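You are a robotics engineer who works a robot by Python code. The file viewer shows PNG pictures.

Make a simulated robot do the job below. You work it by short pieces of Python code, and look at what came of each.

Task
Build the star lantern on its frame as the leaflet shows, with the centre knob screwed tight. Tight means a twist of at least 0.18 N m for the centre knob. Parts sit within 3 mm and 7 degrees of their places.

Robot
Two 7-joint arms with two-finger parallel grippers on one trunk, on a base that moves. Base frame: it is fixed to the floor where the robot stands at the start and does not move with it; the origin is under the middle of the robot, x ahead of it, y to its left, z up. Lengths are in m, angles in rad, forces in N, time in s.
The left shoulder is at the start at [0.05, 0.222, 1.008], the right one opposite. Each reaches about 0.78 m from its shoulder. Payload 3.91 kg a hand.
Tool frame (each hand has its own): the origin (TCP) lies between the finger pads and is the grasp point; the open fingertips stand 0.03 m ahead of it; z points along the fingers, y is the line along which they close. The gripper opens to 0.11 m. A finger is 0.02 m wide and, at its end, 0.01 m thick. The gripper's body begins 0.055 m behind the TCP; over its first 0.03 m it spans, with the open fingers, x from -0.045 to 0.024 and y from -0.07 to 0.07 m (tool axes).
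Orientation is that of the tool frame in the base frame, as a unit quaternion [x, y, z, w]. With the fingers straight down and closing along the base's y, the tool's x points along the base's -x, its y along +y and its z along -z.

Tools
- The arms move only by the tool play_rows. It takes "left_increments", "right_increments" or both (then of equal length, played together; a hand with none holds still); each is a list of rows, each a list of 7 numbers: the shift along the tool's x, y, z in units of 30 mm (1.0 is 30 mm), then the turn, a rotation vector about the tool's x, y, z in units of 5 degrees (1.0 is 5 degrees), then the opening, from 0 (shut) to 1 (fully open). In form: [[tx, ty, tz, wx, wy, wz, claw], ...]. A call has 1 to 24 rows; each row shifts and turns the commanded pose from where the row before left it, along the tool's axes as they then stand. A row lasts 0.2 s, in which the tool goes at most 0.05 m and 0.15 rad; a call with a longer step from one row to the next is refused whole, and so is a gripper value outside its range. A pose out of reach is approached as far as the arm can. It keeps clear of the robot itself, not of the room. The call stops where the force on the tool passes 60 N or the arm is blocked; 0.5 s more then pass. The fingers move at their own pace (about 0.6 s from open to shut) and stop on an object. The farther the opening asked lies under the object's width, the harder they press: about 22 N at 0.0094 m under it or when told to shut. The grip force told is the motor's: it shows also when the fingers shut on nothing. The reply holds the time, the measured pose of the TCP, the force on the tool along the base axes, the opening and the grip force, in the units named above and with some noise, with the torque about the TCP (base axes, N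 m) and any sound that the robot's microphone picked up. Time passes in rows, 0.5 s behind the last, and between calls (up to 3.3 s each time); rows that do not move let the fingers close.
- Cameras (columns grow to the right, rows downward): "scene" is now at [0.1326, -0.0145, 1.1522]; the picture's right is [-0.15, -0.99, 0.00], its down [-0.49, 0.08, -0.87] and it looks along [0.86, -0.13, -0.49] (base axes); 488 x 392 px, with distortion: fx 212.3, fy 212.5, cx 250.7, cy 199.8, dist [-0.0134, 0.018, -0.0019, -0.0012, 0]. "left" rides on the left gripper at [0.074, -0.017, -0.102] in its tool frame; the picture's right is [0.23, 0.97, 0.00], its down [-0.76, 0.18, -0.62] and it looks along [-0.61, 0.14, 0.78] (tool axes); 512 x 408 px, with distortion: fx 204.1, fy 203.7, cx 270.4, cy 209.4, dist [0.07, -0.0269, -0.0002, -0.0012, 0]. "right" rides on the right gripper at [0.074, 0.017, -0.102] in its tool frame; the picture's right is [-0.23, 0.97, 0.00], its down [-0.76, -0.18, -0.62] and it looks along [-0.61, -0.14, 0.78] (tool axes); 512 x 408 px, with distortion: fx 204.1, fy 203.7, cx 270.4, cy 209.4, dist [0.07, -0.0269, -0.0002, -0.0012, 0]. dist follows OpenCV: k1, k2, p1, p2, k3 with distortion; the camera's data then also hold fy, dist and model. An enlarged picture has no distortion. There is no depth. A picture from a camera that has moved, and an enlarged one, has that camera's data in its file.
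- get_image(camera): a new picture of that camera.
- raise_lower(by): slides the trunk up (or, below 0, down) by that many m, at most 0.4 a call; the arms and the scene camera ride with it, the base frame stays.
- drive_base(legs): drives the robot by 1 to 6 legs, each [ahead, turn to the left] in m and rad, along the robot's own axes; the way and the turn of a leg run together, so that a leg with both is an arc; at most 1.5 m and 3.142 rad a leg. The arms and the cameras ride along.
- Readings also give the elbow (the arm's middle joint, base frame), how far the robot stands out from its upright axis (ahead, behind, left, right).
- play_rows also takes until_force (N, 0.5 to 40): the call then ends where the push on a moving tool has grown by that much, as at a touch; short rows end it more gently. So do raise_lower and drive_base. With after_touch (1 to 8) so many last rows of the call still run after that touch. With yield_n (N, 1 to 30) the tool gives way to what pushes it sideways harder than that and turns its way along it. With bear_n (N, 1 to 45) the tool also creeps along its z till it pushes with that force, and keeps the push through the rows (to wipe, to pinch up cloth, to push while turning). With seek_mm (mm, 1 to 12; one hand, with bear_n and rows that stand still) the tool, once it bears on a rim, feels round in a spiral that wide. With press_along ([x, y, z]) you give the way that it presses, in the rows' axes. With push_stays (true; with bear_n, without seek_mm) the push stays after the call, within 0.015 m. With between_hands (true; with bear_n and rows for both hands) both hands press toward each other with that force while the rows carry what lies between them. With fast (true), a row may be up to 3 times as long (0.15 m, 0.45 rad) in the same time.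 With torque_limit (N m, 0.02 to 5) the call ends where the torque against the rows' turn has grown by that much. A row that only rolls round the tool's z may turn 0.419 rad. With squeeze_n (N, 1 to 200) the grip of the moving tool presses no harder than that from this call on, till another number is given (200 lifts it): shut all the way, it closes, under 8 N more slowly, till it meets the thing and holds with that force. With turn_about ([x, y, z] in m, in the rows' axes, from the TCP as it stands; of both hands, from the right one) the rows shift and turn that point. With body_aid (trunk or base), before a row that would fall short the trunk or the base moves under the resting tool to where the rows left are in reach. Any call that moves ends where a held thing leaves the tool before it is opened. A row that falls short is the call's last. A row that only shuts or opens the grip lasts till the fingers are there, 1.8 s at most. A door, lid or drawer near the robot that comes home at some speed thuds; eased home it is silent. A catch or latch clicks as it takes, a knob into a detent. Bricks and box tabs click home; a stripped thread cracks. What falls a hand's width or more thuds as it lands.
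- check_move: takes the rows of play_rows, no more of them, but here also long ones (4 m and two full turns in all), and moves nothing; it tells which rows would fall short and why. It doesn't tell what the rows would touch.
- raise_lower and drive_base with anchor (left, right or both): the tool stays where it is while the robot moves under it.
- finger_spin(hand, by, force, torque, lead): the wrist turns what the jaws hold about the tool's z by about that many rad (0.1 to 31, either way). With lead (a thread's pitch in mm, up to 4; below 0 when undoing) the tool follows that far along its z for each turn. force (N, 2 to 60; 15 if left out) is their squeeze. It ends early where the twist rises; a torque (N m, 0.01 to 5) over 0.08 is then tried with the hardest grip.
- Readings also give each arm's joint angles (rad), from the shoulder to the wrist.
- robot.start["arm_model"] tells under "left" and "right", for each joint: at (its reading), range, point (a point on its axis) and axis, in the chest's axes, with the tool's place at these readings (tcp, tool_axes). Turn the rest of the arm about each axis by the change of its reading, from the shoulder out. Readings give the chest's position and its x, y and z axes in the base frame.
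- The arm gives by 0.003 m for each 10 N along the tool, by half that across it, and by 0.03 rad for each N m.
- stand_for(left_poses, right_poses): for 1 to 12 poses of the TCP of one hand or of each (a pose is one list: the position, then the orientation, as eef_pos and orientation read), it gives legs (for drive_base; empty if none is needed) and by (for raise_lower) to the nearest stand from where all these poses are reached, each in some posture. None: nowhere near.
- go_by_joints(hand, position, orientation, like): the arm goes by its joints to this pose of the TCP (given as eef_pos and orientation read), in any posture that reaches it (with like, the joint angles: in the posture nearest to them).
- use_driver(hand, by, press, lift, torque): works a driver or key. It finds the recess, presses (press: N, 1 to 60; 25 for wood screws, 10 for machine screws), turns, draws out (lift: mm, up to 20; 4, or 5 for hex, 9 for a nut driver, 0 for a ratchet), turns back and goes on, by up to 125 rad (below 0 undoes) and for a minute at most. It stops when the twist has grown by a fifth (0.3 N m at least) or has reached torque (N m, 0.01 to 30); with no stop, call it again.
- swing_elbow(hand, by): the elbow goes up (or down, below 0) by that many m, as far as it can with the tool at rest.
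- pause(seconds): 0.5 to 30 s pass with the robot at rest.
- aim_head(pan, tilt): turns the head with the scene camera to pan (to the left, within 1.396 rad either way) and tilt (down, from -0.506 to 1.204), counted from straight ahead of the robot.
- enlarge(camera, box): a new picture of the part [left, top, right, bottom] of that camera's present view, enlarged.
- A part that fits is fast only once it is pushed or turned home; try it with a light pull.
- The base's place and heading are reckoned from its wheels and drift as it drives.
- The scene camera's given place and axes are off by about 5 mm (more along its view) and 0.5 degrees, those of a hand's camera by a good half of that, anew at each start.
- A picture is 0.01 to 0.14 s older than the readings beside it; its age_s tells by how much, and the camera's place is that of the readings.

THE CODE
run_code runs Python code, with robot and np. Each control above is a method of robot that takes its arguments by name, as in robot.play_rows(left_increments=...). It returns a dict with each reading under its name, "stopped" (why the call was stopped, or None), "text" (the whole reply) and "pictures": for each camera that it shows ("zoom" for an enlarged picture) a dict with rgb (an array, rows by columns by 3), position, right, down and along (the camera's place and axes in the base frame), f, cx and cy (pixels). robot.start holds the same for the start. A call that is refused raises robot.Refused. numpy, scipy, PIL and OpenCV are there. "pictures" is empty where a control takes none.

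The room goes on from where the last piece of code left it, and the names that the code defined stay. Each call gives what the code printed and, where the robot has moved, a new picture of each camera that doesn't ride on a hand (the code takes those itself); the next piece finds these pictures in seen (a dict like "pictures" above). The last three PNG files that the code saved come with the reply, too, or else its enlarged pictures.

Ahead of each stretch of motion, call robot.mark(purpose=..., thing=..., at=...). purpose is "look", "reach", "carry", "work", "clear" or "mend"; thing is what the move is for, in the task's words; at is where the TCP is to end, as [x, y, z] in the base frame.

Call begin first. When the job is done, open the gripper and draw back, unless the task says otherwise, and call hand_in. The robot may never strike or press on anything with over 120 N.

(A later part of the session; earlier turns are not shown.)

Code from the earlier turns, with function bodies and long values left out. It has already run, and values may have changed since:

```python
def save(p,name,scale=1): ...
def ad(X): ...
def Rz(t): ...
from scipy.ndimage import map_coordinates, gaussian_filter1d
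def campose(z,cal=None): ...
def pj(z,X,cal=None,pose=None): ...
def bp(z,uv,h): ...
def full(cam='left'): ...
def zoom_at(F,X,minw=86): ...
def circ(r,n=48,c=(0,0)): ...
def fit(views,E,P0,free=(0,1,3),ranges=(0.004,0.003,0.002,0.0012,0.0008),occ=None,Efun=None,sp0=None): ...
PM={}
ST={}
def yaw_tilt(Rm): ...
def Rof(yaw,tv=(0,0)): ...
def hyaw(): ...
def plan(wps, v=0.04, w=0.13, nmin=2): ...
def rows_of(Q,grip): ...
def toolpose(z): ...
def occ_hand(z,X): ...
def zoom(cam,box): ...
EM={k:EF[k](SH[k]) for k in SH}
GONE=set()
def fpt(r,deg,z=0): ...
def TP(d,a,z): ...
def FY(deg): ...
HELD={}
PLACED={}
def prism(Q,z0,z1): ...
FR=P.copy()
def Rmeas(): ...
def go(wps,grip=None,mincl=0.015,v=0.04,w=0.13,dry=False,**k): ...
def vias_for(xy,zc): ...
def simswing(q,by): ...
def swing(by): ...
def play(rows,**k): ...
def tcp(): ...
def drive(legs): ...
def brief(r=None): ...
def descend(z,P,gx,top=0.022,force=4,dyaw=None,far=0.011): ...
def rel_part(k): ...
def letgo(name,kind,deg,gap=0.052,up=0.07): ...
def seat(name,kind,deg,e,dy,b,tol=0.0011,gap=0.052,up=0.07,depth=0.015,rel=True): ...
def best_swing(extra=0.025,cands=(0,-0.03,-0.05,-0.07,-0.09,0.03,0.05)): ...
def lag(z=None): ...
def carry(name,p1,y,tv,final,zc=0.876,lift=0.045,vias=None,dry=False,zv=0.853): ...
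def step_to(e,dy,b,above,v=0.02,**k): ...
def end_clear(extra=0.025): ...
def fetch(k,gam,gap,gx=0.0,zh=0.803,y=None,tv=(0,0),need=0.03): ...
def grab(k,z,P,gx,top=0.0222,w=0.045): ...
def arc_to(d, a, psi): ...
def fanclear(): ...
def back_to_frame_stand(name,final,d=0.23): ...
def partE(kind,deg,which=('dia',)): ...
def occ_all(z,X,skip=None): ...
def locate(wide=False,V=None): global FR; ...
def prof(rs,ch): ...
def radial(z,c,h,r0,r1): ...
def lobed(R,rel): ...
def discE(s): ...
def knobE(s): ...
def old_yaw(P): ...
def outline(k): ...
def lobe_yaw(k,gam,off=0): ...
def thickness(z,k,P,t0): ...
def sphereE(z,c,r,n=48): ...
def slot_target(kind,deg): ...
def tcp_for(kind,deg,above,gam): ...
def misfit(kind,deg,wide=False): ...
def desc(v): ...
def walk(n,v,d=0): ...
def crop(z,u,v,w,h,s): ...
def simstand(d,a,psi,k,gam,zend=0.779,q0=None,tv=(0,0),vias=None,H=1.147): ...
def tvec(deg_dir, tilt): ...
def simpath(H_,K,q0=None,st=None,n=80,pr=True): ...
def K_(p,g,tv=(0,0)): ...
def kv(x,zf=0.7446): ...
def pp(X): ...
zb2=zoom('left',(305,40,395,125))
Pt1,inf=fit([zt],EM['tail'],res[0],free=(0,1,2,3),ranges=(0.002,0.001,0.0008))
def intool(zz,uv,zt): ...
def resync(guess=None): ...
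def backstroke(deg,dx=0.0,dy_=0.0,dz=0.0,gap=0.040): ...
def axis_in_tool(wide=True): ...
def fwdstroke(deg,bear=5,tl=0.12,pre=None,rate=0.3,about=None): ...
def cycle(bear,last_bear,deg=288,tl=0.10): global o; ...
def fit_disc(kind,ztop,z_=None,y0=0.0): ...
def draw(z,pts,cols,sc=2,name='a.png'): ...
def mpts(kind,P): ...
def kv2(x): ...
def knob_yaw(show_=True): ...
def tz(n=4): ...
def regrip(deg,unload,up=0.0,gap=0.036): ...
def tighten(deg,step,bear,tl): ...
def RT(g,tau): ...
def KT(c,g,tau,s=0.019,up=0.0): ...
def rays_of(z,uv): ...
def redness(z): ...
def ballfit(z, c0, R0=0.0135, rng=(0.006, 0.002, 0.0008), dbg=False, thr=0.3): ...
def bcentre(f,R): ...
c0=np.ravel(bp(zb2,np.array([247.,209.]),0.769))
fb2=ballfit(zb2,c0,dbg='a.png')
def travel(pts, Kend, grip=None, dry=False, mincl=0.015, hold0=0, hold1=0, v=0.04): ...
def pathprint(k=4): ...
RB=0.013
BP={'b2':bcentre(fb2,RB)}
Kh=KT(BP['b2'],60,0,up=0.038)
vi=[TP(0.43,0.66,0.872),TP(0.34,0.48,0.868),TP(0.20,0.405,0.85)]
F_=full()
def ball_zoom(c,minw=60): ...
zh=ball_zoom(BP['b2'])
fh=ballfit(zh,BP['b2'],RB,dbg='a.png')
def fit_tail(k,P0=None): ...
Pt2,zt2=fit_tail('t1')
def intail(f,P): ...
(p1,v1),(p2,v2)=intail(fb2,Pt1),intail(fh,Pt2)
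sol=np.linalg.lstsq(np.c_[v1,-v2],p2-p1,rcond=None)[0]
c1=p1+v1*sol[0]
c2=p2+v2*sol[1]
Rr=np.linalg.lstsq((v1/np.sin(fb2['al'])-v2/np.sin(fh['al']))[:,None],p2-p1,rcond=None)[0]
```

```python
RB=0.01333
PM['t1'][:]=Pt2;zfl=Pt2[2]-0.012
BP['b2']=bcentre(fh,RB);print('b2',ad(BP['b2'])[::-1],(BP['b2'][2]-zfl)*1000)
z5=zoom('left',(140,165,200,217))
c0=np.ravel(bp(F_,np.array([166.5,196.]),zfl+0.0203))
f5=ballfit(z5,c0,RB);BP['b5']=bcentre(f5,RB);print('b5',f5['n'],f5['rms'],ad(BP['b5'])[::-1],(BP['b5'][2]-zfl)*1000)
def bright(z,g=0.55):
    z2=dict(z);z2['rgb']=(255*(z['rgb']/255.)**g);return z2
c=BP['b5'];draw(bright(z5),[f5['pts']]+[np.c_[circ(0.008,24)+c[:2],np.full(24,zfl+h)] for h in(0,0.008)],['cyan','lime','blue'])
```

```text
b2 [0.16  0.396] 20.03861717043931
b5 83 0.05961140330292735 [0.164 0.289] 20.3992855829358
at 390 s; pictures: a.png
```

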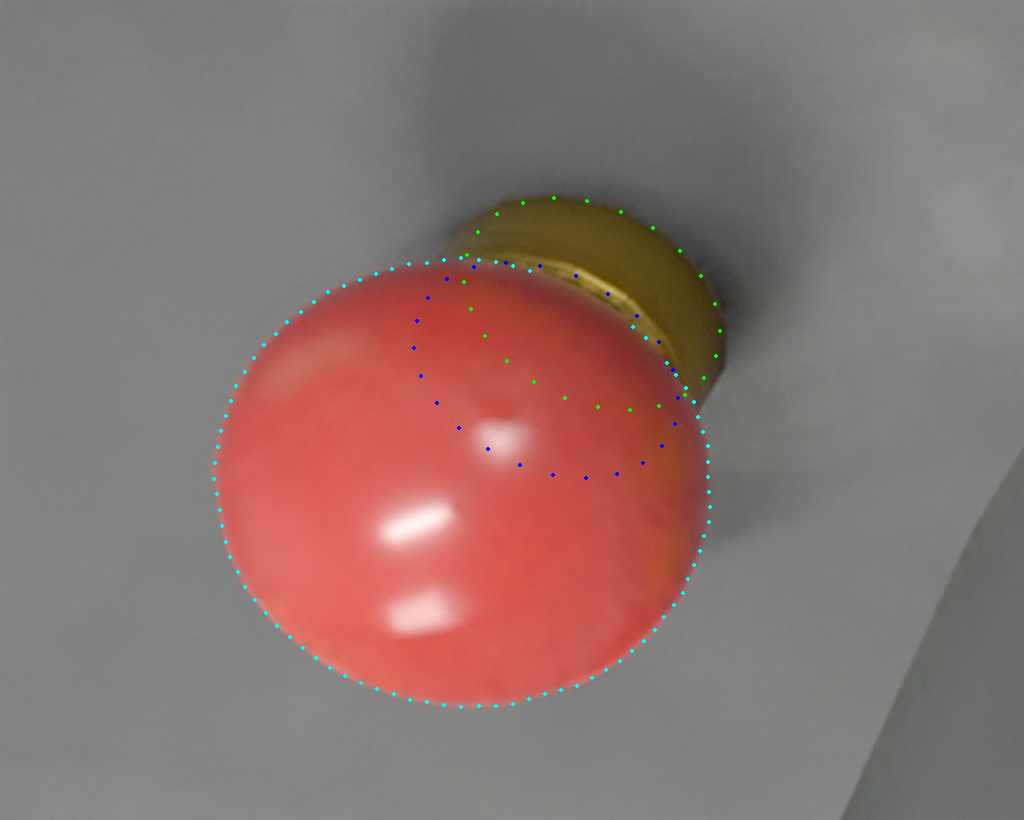

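```python
HB=0.0202;RS=0.0083;SB=0.0205
def glide(d,prof,force=None,grip=None,**k):
    # relative move by d (base frame) with a (lateral share, vertical share) profile, pose unchanged
    p,Rt=tcp();tv=yaw_tilt(Rt)[1];Q=np.array([np.r_[p+np.r_[d[:2]*a_,d[2]*b_],hyaw(),tv] for a_,b_ in[(0,0)]+list(prof)])
    if force: k['until_force']=force
    r=play(rows_of(Q,ST['grip'] if grip is None else grip),**k);brief();return r
def see_ball(c0,dbg='a.png',rng=(0.006,0.002,0.0008)):
    z=ball_zoom(c0);f=ballfit(z,c0,RB,rng=rng,dbg=dbg);c=bcentre(f,RB);pt,Rt_=toolpose(z);o=Rt_.T@(c-pt)
    print('ball',ad(c)[::-1],'z %.4f'%c[2],'in tool',(o*1000).round(2),'n',f['n'],'rms %.3f'%f['rms']);return c,o,z,f
def grab_ball(k,c,o):
    Rt_=Rmeas();d=Rt_@(o-[0,0,SB])+0.5*np.r_[lag()[:2]*0,0]
    tau=np.degrees(np.hypot(*yaw_tilt(Rt_)[1]))
    if tau<5: prof=[(0.6,0.1),(1,0.3),(1,0.55),(1,0.8),(1,0.95),(1,1)];r=glide(d,prof,force=4)
    else:
        dl=Rt_@np.r_[o[:2],0];dz=Rt_[:,2]*(o[2]-SB);p,Rc_=tcp();tv=yaw_tilt(Rc_)[1]
        Q=np.array([np.r_[p+dl*a_+dz*b_,hyaw(),tv] for a_,b_ in[(0,0),(0.6,0.1),(1,0.3),(1,0.55),(1,0.8),(1,0.95),(1,1)]]);r=play(rows_of(Q,ST['grip']),until_force=4);brief()
    c,o,z,f=see_ball(c)
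    if r['stopped'] or abs(o[1])>0.004 or abs(o[0])>0.004 or abs(o[2]-SB)>0.004: print('CHECK');return c,o,False
    g=ST['grip'];rows=[]
    if abs(o[1])>0.0008 or abs(o[0])>0.002: rows=[[float(o[0]/0.03*0.8),float(o[1]/0.03*0.8),0,0,0,0,g]]
    play(rows+[[0,0,0,0,0,0,0.0]]);ST['grip']=0.0;brief()
    c,o,z,f=see_ball(c,rng=(0.003,0.0015,0.0008));GONE.add(k);HELD.clear();BH['o']=o;BH['up']=toolpose(z)[1].T@[0,0,1.];return c,o,True
BH={}
c,o,z,f=see_ball(BP['b2'],dbg=False)
c,o,ok=grab_ball('b2',c,o)
```

```text
ball [0.16  0.396] z 0.7642 in tool [ 2.81  2.13 58.7 ] n 87 rms 0.067
t 392.1 tcp d,a [0.16  0.398] z 0.7866 gam 60.1 tilt [0.2 0.2] dp [ 0.7 -1.1  0. ] dv [0.14 0.14 0.28] F [-0.2, -0.2, 0.5] T [0.02, 0.0, -0.01] gap 0.0403 0.0
   q [1.375, 1.066, -2.135, 1.735, 1.307, -0.869, 1.602] elbow z 1.1684 H 1.2056 clear [0.117 0.058 0.089] stop: 
ball [0.16  0.398] z 0.7664 in tool [ 0.8  -0.7  20.02] n 76 rms 0.082
t 392.7 tcp d,a [0.16  0.398] z 0.7865 gam 60.1 tilt [0.2 0.2] dp [ 0.6 -1.  -0.1] dv [0.12 0.12 0.24] F [1.1, -0.1, 1.3] T [0.01, -0.01, 0.01] gap 0.0247 22.1
   q [1.375, 1.066, -2.135, 1.735, 1.307, -0.869, 1.602] elbow z 1.1684 H 1.2056 clear [0.117 0.058 0.089] stop: 
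ball [0.16  0.399] z 0.7667 in tool [ 0.98 -0.16 19.57] n 69 rms 0.071
at 393 s; pictures: scene, a.png
```

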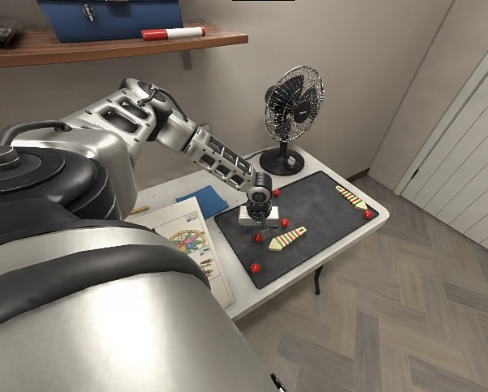

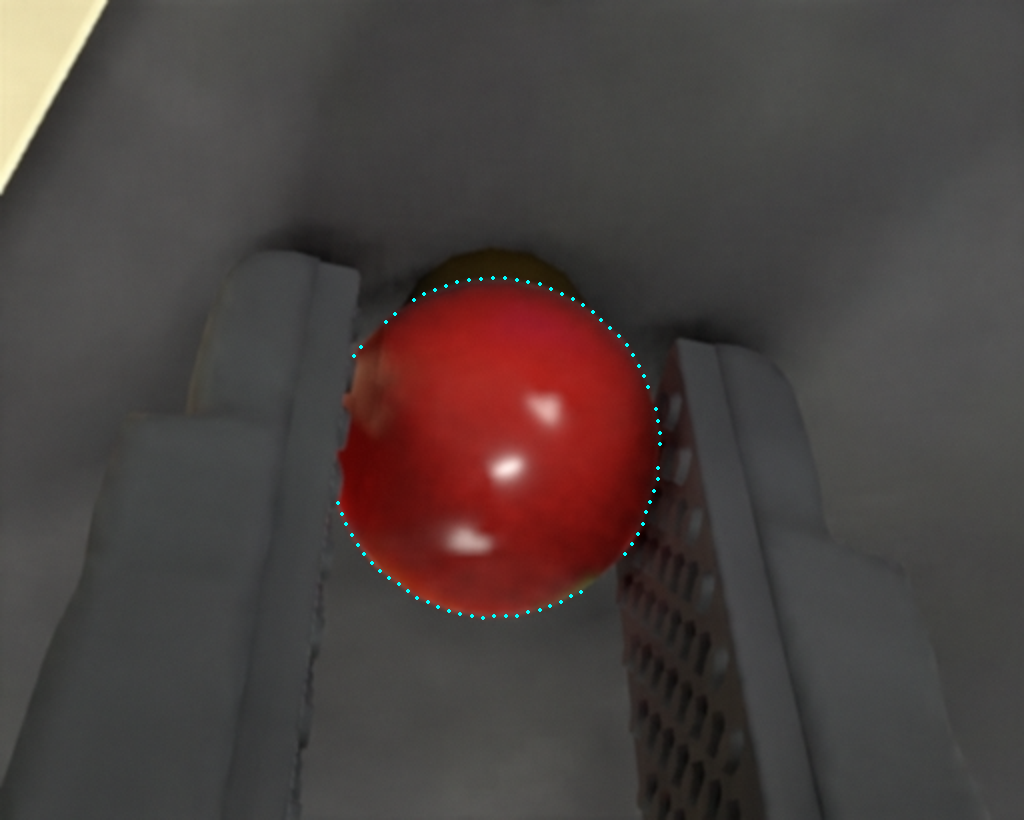

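```python
Pt3,zt3=fit_tail('t1');p3,v3=intail(f,Pt3)
Am=np.r_[(v1/np.sin(fb2['al'])-v3/np.sin(f['al']))];print('R',np.linalg.lstsq(Am[:,None],p3-p1,rcond=None)[0],'h',(c[2]-Pt3[2]+0.012)*1000)
zref=z
def hold_ball(o,up):
    H_=np.array([o+RB*1.1*np.array([np.cos(a)*np.cos(b),np.sin(a)*np.cos(b),np.sin(b)]) for a in np.arange(8)*np.pi/4 for b in(-1.2,-.6,0,.6,1.2)])
    ex=np.cross(up,[0,1,0]);ex/=np.linalg.norm(ex);ey=np.cross(up,ex);B_=np.array([o-up*HB+RS*1.1*(np.cos(a)*ex+np.sin(a)*ey) for a in np.arange(8)*np.pi/4])
    HELD.clear();HELD.update(kind='bulb',t=o,R=np.eye(3),hull=np.r_[H_,B_]);BH['o']=o;BH['up']=up
hold_ball(o,BH['up'])
ZP=0.007
def Kpin(pin,g,tau,above):
    K=KT(fpt(0.138,pin,FR[2]+ZP+HB+above),g,tau,s=0);K[:3]-=Rof(K[3],K[4:])@BH['o'];return K
def carry_ball(pin,g,tau,vias,above=0.02,dry=False,lift=0.05,last=None):
    K=Kpin(pin,g,tau,above);p=tcp()[0]
    if not dry: robot.mark(purpose='carry',thing='red bulb',at=[float(x) for x in K[:3]-[0,0,above+ZP]])
    return travel([p+[0,0,lift]]+vias,K,dry=dry,hold0=1,hold1=1)
vi=[TP(0.30,0.45,0.855),TP(0.40,0.62,0.86),TP(0.428,0.73,0.848)]
carry_ball(0,0,0,vi,dry=True);pathprint()
```

```text
t1 vs map [ 1.27  0.72  1.55 -0.02] 118 0.039
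R [0.0129] h 20.995300888806735
sim rows 15 w 0.13 cl [0.118 0.058 0.049] err 0.0000 q [ 1.63  2.12 -2.3   1.41  1.66 -0.9  -0.97] marg 0.27 step 0.08 elz 1.184 | every row is in reach
    [0.159 0.398] 0.787 60.1 0.1
    [0.161 0.399] 0.816 59.9 0.1
    [0.188 0.404] 0.845 56.7 0.1
    [0.237 0.415] 0.851 50.5 0.1
    [0.283 0.436] 0.854 43.7 0.1
    [0.316 0.474] 0.856 36.5 0.1
    [0.343 0.518] 0.858 29.8 0.0
    [0.368 0.562] 0.859 23.4 0.0
    [0.393 0.606] 0.86 16.8 0.0
    [0.413 0.653] 0.859 9.6 0.0
    [0.426 0.702] 0.854 2.5 0.0
    [0.425 0.743] 0.833 0.0 0.0
at 393 s; pictures: scene, 1396_zoom.png
```

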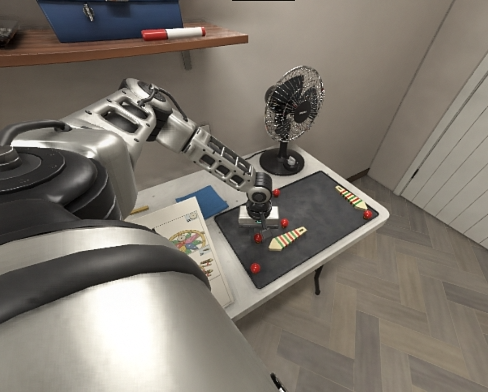

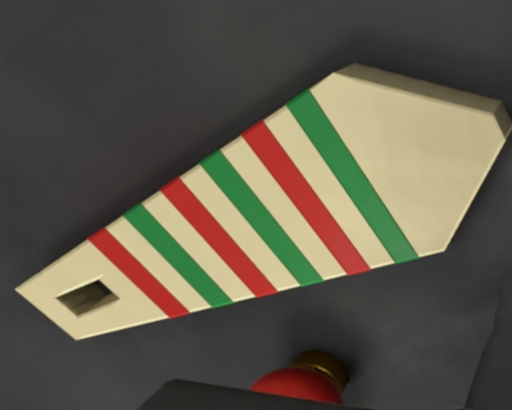

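```python
carry_ball(0,0,0,vi)
def base_pts(b,up,h=0,r=RS,n=32):
    ex=np.cross(up,[0,1,0]);ex/=np.linalg.norm(ex);ey=np.cross(up,ex);return np.array([b+up*h+r*(np.cos(a)*ex+np.sin(a)*ey) for a in np.arange(n)*2*np.pi/n])
def bulb_misfit(pin,wide=False,refit=True):
    locate(wide);z_=full();pt,Rt_=toolpose(z_);c=pt+Rt_@BH['o']
    z=zoom_at(z_,c+np.array([[x,y,z] for x in(-.022,.022) for y in(-.022,.022) for z in(-.045,.012)]),60)
    f=ballfit(z,c,RB,rng=(0.002,0.0012,0.0008))
    if f is not None:
        o1=Rt_.T@(bcentre(f,RB)-pt);D0=np.linalg.norm(c-f['pc']);o2=Rt_.T@(f['pc']+f['v']*D0-pt);print('ball in tool by size',(o1*1000).round(2),'by old range',(o2*1000).round(2),'was',(BH['o']*1000).round(2),'n',f['n'],'rms %.3f'%f['rms'])
        if refit and f['n']>30: BH['o']=o2
    c=pt+Rt_@BH['o'];up=Rt_@BH['up'];b=c-up*HB;t=fpt(0.138,pin,FR[2]+ZP);e=t-b
    print('to go world',(e*1000).round(2),'tool',(Rt_.T@np.r_[e[:2],0]*1000).round(2),'bulb lean',np.degrees(up[:2]).round(2))
    draw(z,[base_pts(b,up),np.c_[circ(0.00275,12)+t[:2],np.full(12,t[2])],np.c_[circ(0.00275,12)+t[:2],np.full(12,FR[2])]]+([f['pts']] if f else []),['lime','blue','magenta','cyan'])
    BH['z']=z;return e
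e=bulb_misfit(0,True)
p=full(); save(p,'now.png',2)
```

```text
sim rows 15 w 0.13 cl [0.118 0.058 0.049] err 0.0000 q [ 1.63  2.12 -2.3   1.41  1.66 -0.9  -0.97] marg 0.27 step 0.08 elz 1.184 | every row is in reach
t 396.2 tcp d,a [0.419 0.749] z 0.8175 gam 0.0 tilt [-0.1 -0.4] dp [-3.3  0.   1.4] dv [-0.13 -0.39  0.31] F [-0.1, 0.5, 0.1] T [0.0, 0.0, 0.01] gap 0.0247 22.3
   q [1.628, 2.108, -2.318, 1.419, 1.651, -0.876, -0.942] elbow z 1.1878 H 1.2117 clear [0.136 0.121 0.14 ] stop: 
   end error [-1.3  0.   0.5]
frame moved [-0.   1.3  1. ] yaw -0.00 tilt [0.05 0.1 ] n 289 / 310 rms 0.092
ball in tool by size [ 0.57 -0.02 20.58] by old range [ 1.09 -0.14 19.63] was [ 0.98 -0.16 19.57] n 54 rms 0.076
to go world [  2.42  -0.28 -19.76] tool [1.94 1.46 0.02] bulb lean [-0.29  0.22]
at 396 s; pictures: scene, a.png, now.png
```

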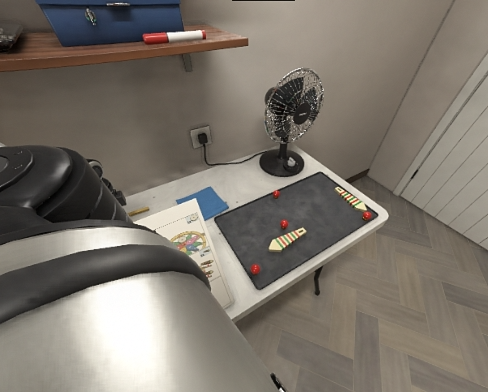

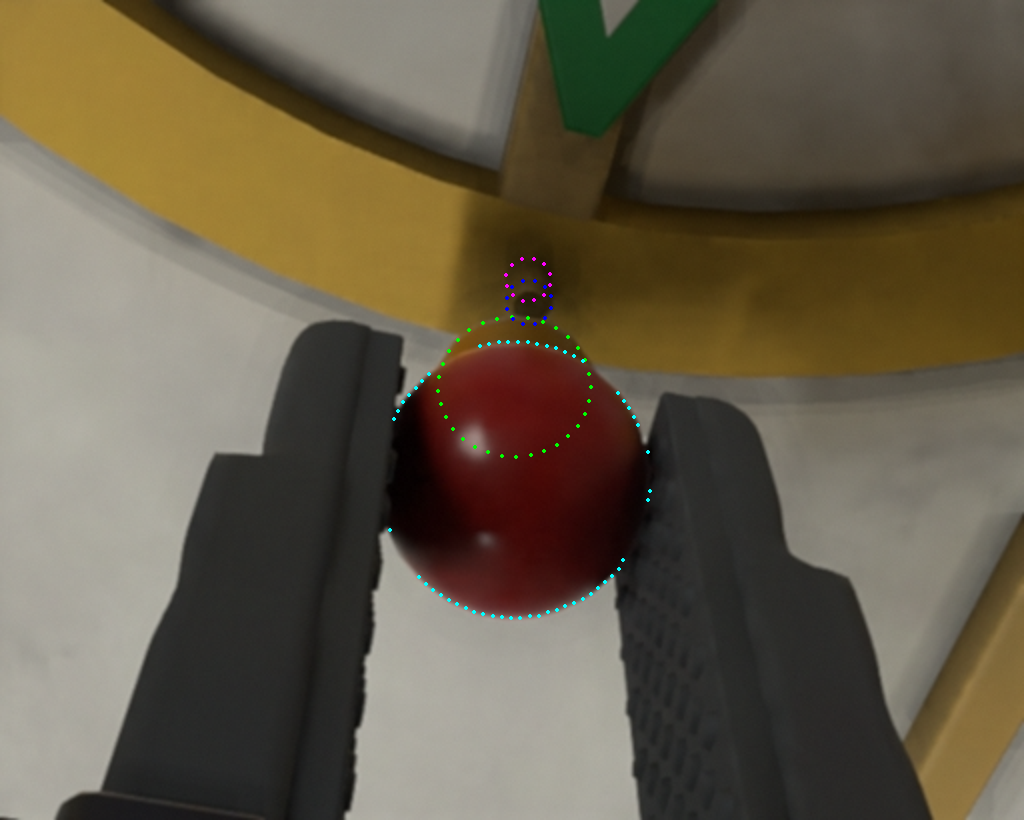

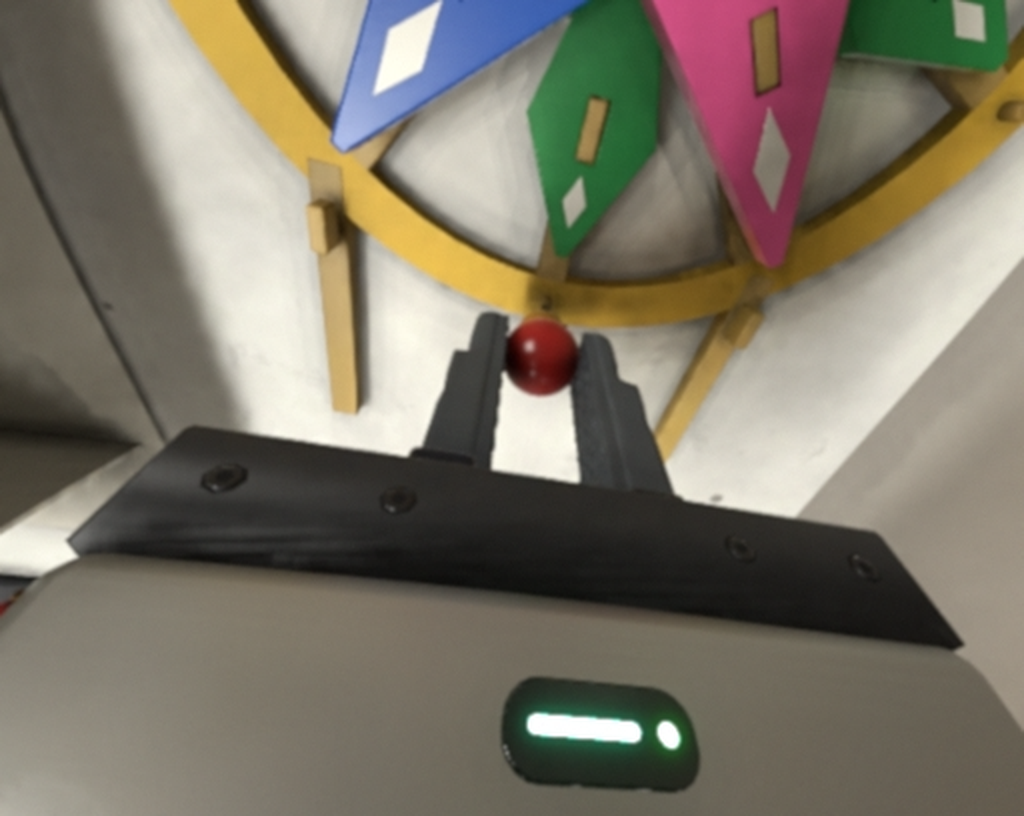

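```python
BH['o']=np.array([0.00085,-0.0001,0.0201]);ZP=0.0075
e=bulb_misfit(0,refit=False)
def step_ball(e,above=0.003):
    d=e+[0,0,above];n=max(2,int(np.ceil(np.linalg.norm(d)/0.01)))
    return glide(d,[(min(1,(i+1)/n*1.3),(i+1)/n) for i in range(n)])
def push_ball(e,force=6,extra=0.003):
    dz=e[2]-ZP-extra;n=int(np.ceil(-dz/0.003));first=min(0.0005,max(0.0005,-e[2]-0.001))/-dz if e[2]>-0.0015 else (-e[2]-0.001)/-dz
    return glide(np.r_[e[:2],dz],[(1,first)]+[(1,first+(1-first)*(i+1)/n) for i in range(n)],force=force)
step_ball(e)
e=bulb_misfit(0,refit=False)
if np.hypot(*e[:2])<0.0016:
    r=push_ball(e);print(r['text'][:200]);e=bulb_misfit(0,refit=False)
```

```text
frame moved [ 0. -0.  0.] yaw -0.00 tilt [0.06 0.1 ] n 289 / 312 rms 0.093
ball in tool by size [ 0.63 -0.05 20.47] by old range [ 0.84 -0.1  20.09] was [ 0.85 -0.1  20.1 ] n 51 rms 0.069
to go world [  2.6   -0.11 -18.78] tool [2.19 1.42 0.02] bulb lean [-0.29  0.22]
t 397.0 tcp d,a [0.421 0.752] z 0.8012 gam 0.1 tilt [-0.1 -0.4] dp [-0.8  0.   0.3] dv [-0.11 -0.33  0.37] F [0.0, 0.6, -1.0] T [0.01, 0.02, 0.01] gap 0.0247 21.8
   q [1.684, 2.08, -2.405, 1.365, 1.674, -0.84, -0.967] elbow z 1.1825 H 1.2115 clear [0.129 0.116 0.14 ] stop: 
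frame moved [-0.2 -0.1  0. ] yaw -0.10 tilt [0.03 0.11] n 270 / 290 rms 0.094
ball in tool by size [ 0.6  -0.02 20.6 ] by old range [ 0.88 -0.08 20.11] was [ 0.85 -0.1  20.1 ] n 58 rms 0.066
to go world [ 0.08  0.87 -2.87] tool [ 0.51 -0.71 -0.  ] bulb lean [-0.29  0.24]
t 398.8 tcp d,a [0.42  0.754] z 0.7912 gam 0.2 tilt [0.1 0.1] dp [0.5 0.6 0. ] dv [0.12 0.25 0.21] F [-0.1, -0.5, 0.3] T [0.1, 0.05, -0.02] gap 0.0247 21.0
   q [1.728, 2.072, -2.461, 1.33, 1.696, -0.824, -0.995] elbow z 1.1771 H 1.2115 clear [0.124 0.111 0.139] stop: stopped in row 6 (left hand): the force on the tool changed by as much as w
    ['heard: snap']
clock: 398.8
left_eef_pos: [1.3844, -0.094, 0.7912]
left_orientation: [0.965, 0.262, -0.001, -0.001]
left_ft_force: [-0.1, -0.5, 0.3]
left_torque: [0.1, 0.05, -0.02]
left_finger_gap: 0.0247
left_gripp
frame moved [-0.1  0.   0.5] yaw 0.08 tilt [-0.03  0.07] n 253 / 272 rms 0.099
ball in tool by size [ 0.59 -0.01 20.67] by old range [ 0.9  -0.08 20.12] was [ 0.85 -0.1  20.1 ] n 61 rms 0.054
to go world [-0.13 -0.2   6.97] tool [-0.21  0.11  0.  ] bulb lean [0.24 0.16]
at 399 s; pictures: scene, a.png
```

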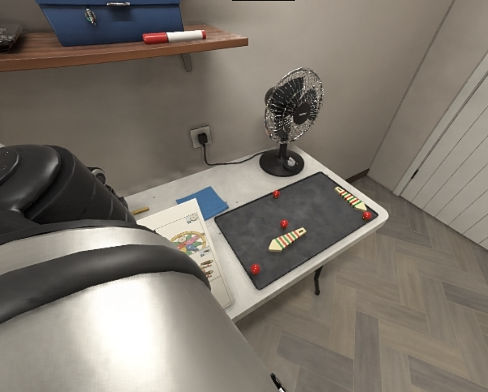

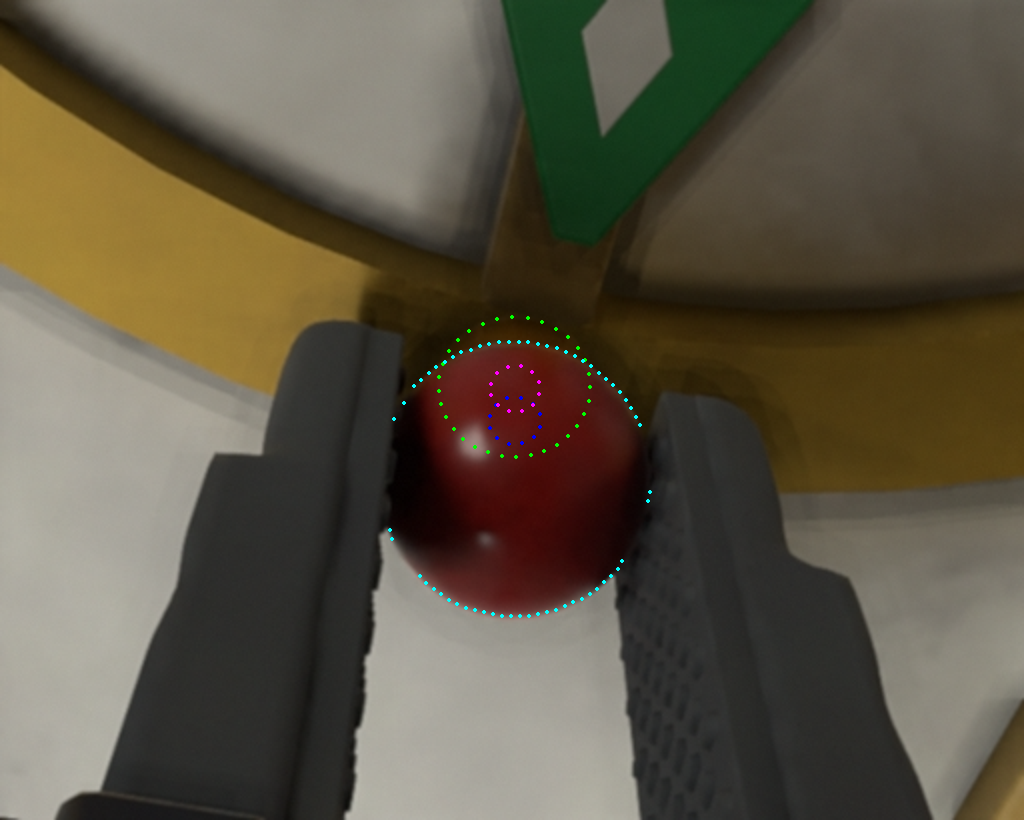

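```python
def pulltest(dist=0.0024,force=1.8):
    robot.mark(purpose='work',thing='red bulb',at=[float(x) for x in tcp()[0]])
    r=glide(np.array([0,0,dist]),[(0,(i+1)/4) for i in range(4)],force=force);return r
r=pulltest();e=bulb_misfit(0,refit=False)
```

```text
t 399.9 tcp d,a [0.42  0.754] z 0.7912 gam 0.2 tilt [0.1 0.1] dp [0.4 1.1 0. ] dv [0.1  0.21 0.29] F [-0.6, 0.6, -0.1] T [0.11, 0.01, 0.0] gap 0.0247 22.6
   q [1.724, 2.073, -2.461, 1.333, 1.696, -0.824, -0.993] elbow z 1.1744 H 1.2115 clear [0.124 0.111 0.138] stop: stopped in row 3 (left hand): the force on the tool changed by as much as w
frame moved [-0.   0.4 -0. ] yaw -0.07 tilt [-0.06  0.07] n 252 / 270 rms 0.091
ball in tool by size [ 0.61 -0.02 20.65] by old range [ 0.9  -0.09 20.13] was [ 0.85 -0.1  20.1 ] n 60 rms 0.051
to go world [-0.12 -0.19  6.94] tool [-0.2  0.1  0. ] bulb lean [0.27 0.12]
at 400 s; pictures: scene, a.png
```

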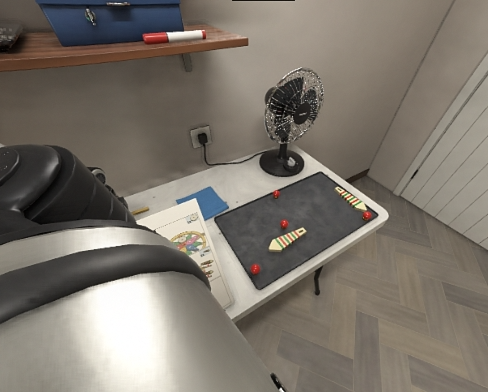

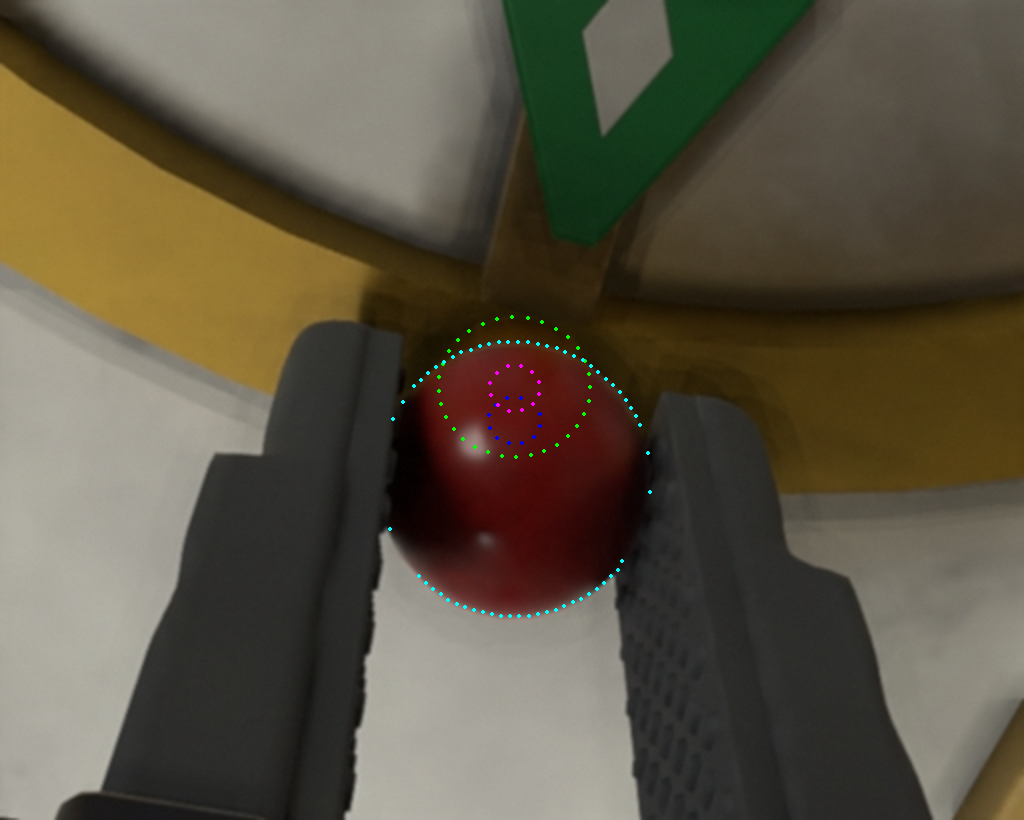

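```python
def letgo_ball(pin,up=0.04,along=False):
    p,Rt=tcp();d=(-Rt[:,2]*up if along else np.array([0,0,up]));g=0.040/0.11
    robot.mark(purpose='clear',thing='red bulb',at=[float(x) for x in p+d])
    rows=[[0,0,0,0,0,0,g]]*2+rows_of(plan([(p+d,hyaw(),yaw_tilt(Rt)[1])],v=0.025),g);ST['grip']=g;HELD.clear();play(rows);brief()
    t=fpt(0.138,pin,FR[2]);PLACED['bulb%d'%pin]=prism(circ(0.0137,24,c=t[:2]),FR[2]+0.032,FR[2]+0.002)
    locate(False);t=fpt(0.138,pin,FR[2]+HB);c,o,z,f=see_ball(t,rng=(0.003,0.0015,0.0008))
    s=(t[2]-f['pc'][2])/f['v'][2];print('bulb vs place: by size',((c-t)*1000).round(2),'at nominal height',((f['pc']+f['v']*s-t)*1000).round(2))
letgo_ball(0)
# bulb by the leaflet, from the earlier map with this region's shift
BP['b1']=np.r_[PM['b1'][:2]+(BP['b2'][:2]-PM['b2'][:2]),0.7655];print(ad(BP['b1'])[::-1])
vi=[TP(0.40,0.62,0.855),TP(0.28,0.44,0.86),TP(0.12,0.445,0.848)]
for g_,t_ in[(90,0),(70,0),(110,0)]:
    travel(vi,KT(BP['b1'],g_,t_,up=0.038),grip=0.040/0.11,dry=True,hold1=1);end_clear(0.038)
```

```text
t 401.4 tcp d,a [0.423 0.754] z 0.8319 gam 0.3 tilt [0.2 0.1] dp [ 1.9 -1.1  0.7] dv [0.23 0.1  0.24] F [0.6, 0.1, -0.1] T [0.04, 0.0, 0.0] gap 0.0394 0.0
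   q [1.587, 2.128, -2.251, 1.424, 1.677, -0.913, -0.974] elbow z 1.198 H 1.2115 clear [0.141 0.128 0.146] stop: 
frame moved [-0.6 -0.6 -1. ] yaw -0.08 tilt [-0.11  0.11] n 339 / 363 rms 0.103
ball [0.419 0.752] z 0.7699 in tool [-0.57 -1.86 61.41] n 71 rms 0.063
bulb vs place: by size [-0.04 -0.31 -0.2 ] at nominal height [ 0.03 -0.25  0.  ]
[0.077 0.459]
sim rows 17 w 0.13 cl [0.126 0.05  0.034] err 0.0000 q [ 1.38  1.1  -2.15  2.14  1.03 -1.02  2.55] marg 0.31 step 0.09 elz 1.173 | every row is in reach
   with descent [0.111 0.031 0.034] err 0.0000 q4 2.03
sim rows 16 w 0.13 cl [0.126 0.05  0.036] err 0.0000 q [ 1.39  1.1  -2.15  2.14  1.03 -1.02  2.2 ] marg 0.31 step 0.08 elz 1.173 | every row is in reach
   with descent [0.111 0.032 0.026] err 0.0000 q4 2.03
sim rows 18 w 0.13 cl [0.125 0.049 0.024] err 0.0000 q [ 1.38  1.1  -2.15  2.14  1.03 -1.02  2.89] marg 0.11 step 0.09 elz 1.172 | every row is in reach
   with descent [0.111 0.031 0.021] err 0.0000 q4 2.03
at 401 s; pictures: scene, a.png
```

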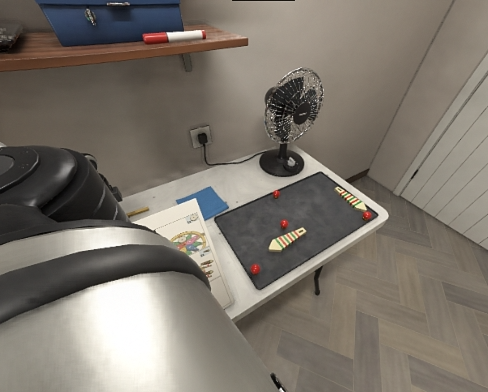

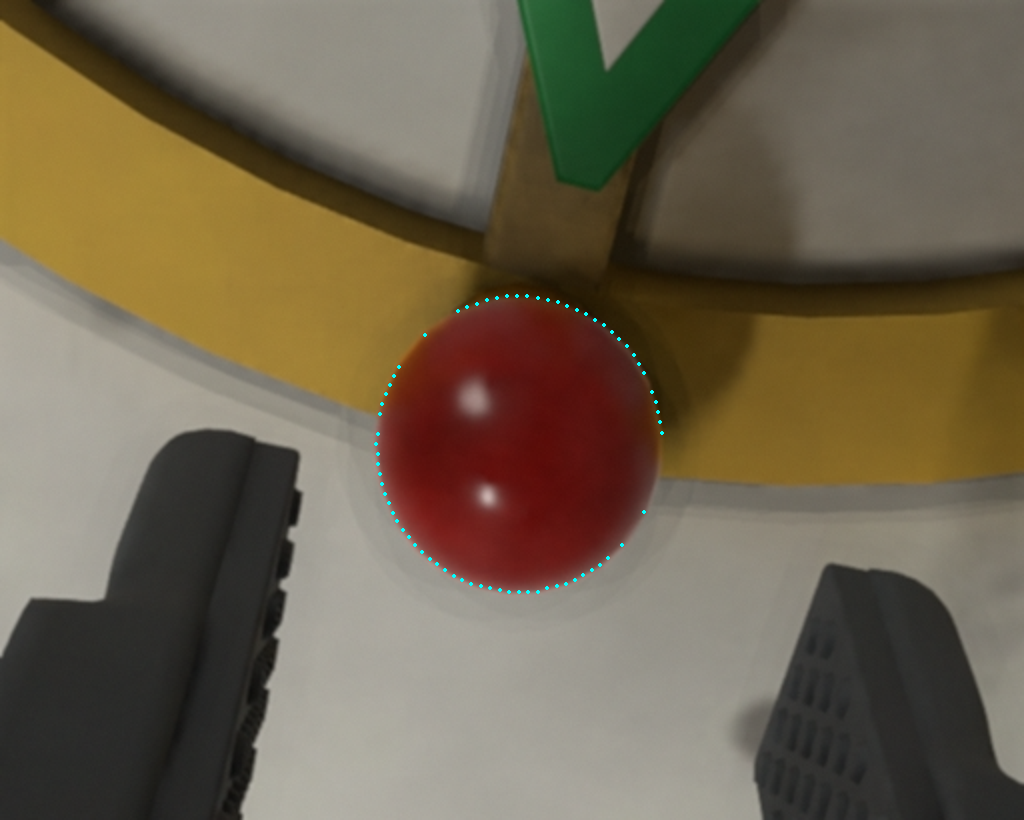

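```python
robot.mark(purpose='reach',thing='red bulb',at=[float(x) for x in KT(BP['b1'],80,0)[:3]])
travel(vi,KT(BP['b1'],80,0,up=0.036),grip=0.040/0.11,hold1=1)
c,o,z,f=see_ball(BP['b1'],rng=(0.009,0.003,0.0008))
ST['Qd']=np.array([np.r_[tcp()[0],hyaw(),yaw_tilt(tcp()[1])[1]]]*2);s=end_clear(0.036)
if s['cl'].min()>0.015 and np.hypot(*o[:2])<0.012:
    c,o,ok=grab_ball('b1',c,o)
    if ok: hold_ball(o,BH['up'])
```

```text
sim rows 16 w 0.13 cl [0.125 0.049 0.039] err 0.0000 q [ 1.38  1.09 -2.15  2.13  1.03 -1.01  2.37] marg 0.31 step 0.09 elz 1.172 | every row is in reach
t 405.1 tcp d,a [0.078 0.458] z 0.821 gam 80.0 tilt [ 0.2 -0.1] dp [-0.6 -1.7  0.5] dv [ 0.19 -0.13  0.06] F [-0.3, -0.5, 0.8] T [0.0, 0.0, 0.01] gap 0.0394 0.0
   q [1.372, 1.1, -2.142, 2.128, 1.037, -1.016, 2.36] elbow z 1.168 H 1.2114 clear [0.124 0.047 0.044] stop: 
   end error [-0.2 -0.7  0.2]
ball [0.078 0.46 ] z 0.7667 in tool [ 0.37  0.8  54.58] n 89 rms 0.067
   with descent [0.11  0.031 0.032] err 0.0000 q4 2.03
t 407.0 tcp d,a [0.077 0.461] z 0.7867 gam 80.0 tilt [ 0.2 -0.1] dp [1.5 0.2 0.1] dv [ 0.16 -0.11  0.05] F [0.6, 1.1, -0.1] T [0.0, -0.01, 0.0] gap 0.0394 0.1
   q [1.281, 1.044, -2.145, 2.042, 0.974, -0.948, 2.388] elbow z 1.1531 H 1.2114 clear [0.11  0.03  0.031] stop: 
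ball [0.077 0.459] z 0.7655 in tool [-0.88 -0.48 20.92] n 73 rms 0.069
t 407.6 tcp d,a [0.077 0.461] z 0.7867 gam 80.0 tilt [ 0.2 -0.1] dp [1.4 0.2 0.1] dv [ 0.14 -0.1   0.04] F [-0.1, 0.3, -0.3] T [-0.01, -0.01, 0.04] gap 0.0242 21.7
   q [1.281, 1.044, -2.145, 2.042, 0.974, -0.948, 2.388] elbow z 1.1531 H 1.2114 clear [0.11  0.03  0.031] stop: 
ball [0.077 0.459] z 0.7659 in tool [-0.75 -0.16 20.38] n 55 rms 0.063
at 408 s; pictures: scene, a.png
```

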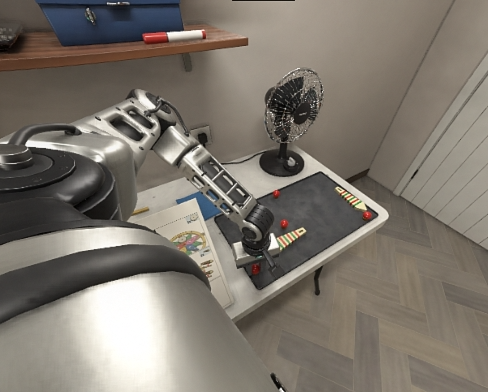

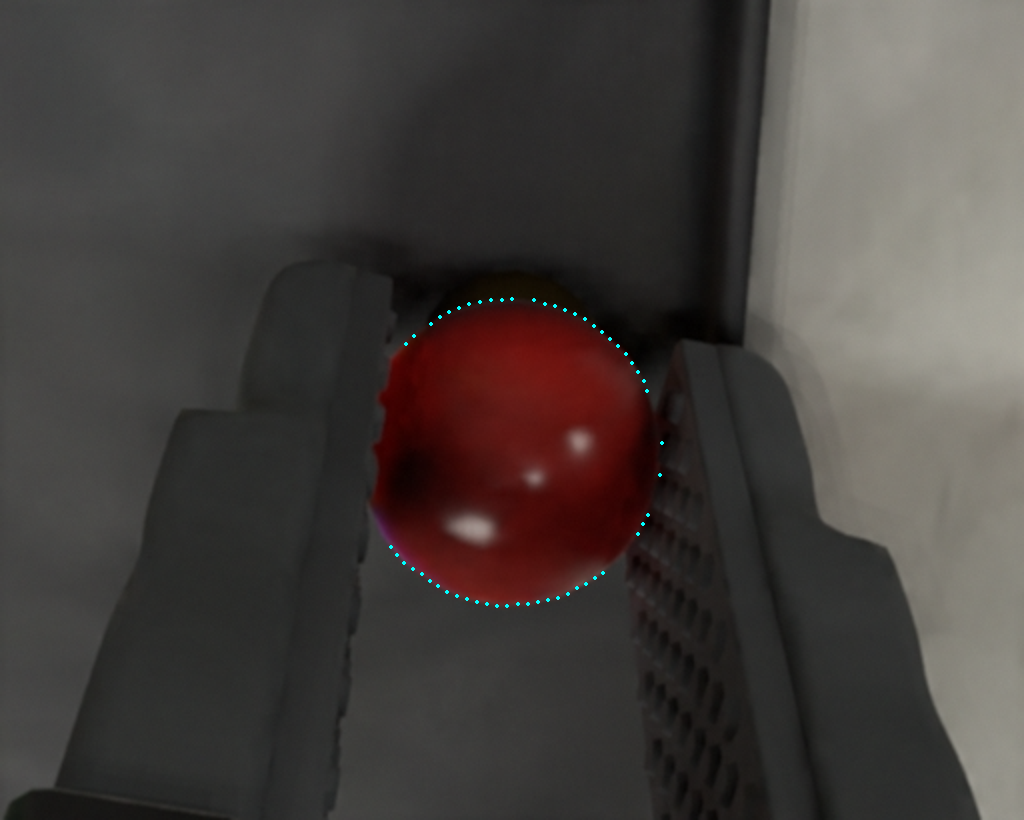

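```python
vi=[TP(0.26,0.435,0.862),TP(0.40,0.62,0.875),TP(0.42,0.88,0.878),TP(0.36,0.99,0.855)]
for g_ in(180,210):
    carry_ball(216,g_,0,vi,dry=True);end_clear(0.03)
pathprint()
```

```text
sim rows 24 w 0.13 cl [0.11  0.03  0.032] err 0.0000 q [ 1.63  2.55 -2.34  1.12  1.89 -0.9   1.37] marg 0.00 step 0.06 elz 1.182 | every row is in reach
   with descent [0.106 0.03  0.032] err 0.0000 q4 1.02
sim rows 22 w 0.14 cl [0.11  0.03  0.032] err 0.0000 q [ 1.63  2.55 -2.34  1.11  1.9  -0.9   1.89] marg 0.00 step 0.06 elz 1.183 | every row is in reach
   with descent [0.106 0.03  0.032] err 0.0000 q4 1.02
    [0.077 0.46 ] 0.787 80.0 0.1
    [0.081 0.459] 0.819 80.5 0.1
    [0.115 0.449] 0.849 85.1 0.1
    [0.17  0.435] 0.855 93.0 0.1
    [0.225 0.428] 0.859 102.3 0.1
    [0.267 0.444] 0.863 112.5 0.1
    [0.301 0.484] 0.868 122.3 0.1
    [0.336 0.53 ] 0.871 130.9 0.1
    [0.37  0.576] 0.873 139.2 0.0
    [0.402 0.624] 0.875 148.3 0.0
    [0.424 0.676] 0.876 157.6 0.0
    [0.433 0.733] 0.877 166.3 0.0
    [0.433 0.79 ] 0.878 174.8 0.0
    [0.427 0.847] 0.878 183.7 0.0
    [0.412 0.901] 0.877 193.7 0.0
    [0.384 0.948] 0.87 203.7 0.0
    [0.361 0.991] 0.847 209.4 0.0
    [0.357 1.007] 0.818 210.0 0.0
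at 408 s; pictures: scene
```

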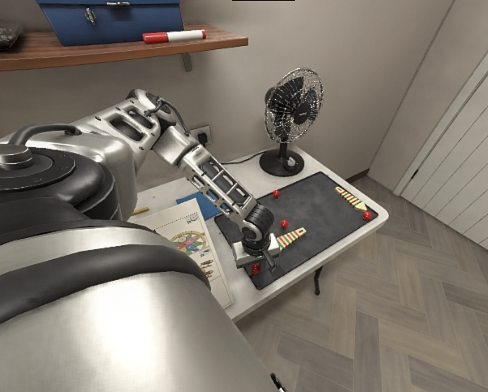

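```python
carry_ball(216,200,0,vi)
e=bulb_misfit(216,True)
p=full(); save(p,'now.png',2)
ST['Qd']=np.array([np.r_[tcp()[0],hyaw(),yaw_tilt(tcp()[1])[1]]]*2);s=end_clear(0.03)
```

```text
sim rows 24 w 0.13 cl [0.11  0.03  0.032] err 0.0000 q [ 1.64  2.55 -2.33  1.11  1.89 -0.9   1.72] marg 0.00 step 0.06 elz 1.182 | every row is in reach
t 412.9 tcp d,a [0.356 1.007] z 0.8159 gam 200.0 tilt [-0.1 -0.2] dp [-0.5  0.5 -2.1] dv [-0.06 -0.15 -0.2 ] F [-0.1, 0.7, 0.0] T [0.0, 0.0, 0.01] gap 0.0242 22.3
   q [1.618, 2.536, -2.368, 1.117, 1.929, -0.871, 1.707] elbow z 1.1882 H 1.2111 clear [0.134 0.064 0.084] stop: 
   end error [-0.2  0.2 -0.8]
frame moved [ 2.7 -0.9 -0.1] yaw 0.26 tilt [ 0.03 -0.17] n 248 / 268 rms 0.111
ball in tool by size [-2.21  0.22 22.8 ] by old range [-0.81 -0.1  20.34] was [-0.75 -0.16 20.38] n 56 rms 0.071
to go world [  1.73  -0.61 -17.26] tool [-0.66 -1.72  0.  ] bulb lean [-0.31 -0.05]
   with descent [0.108 0.046 0.082] err 0.0000 q4 1.02
at 413 s; pictures: scene, a.png, now.png
```

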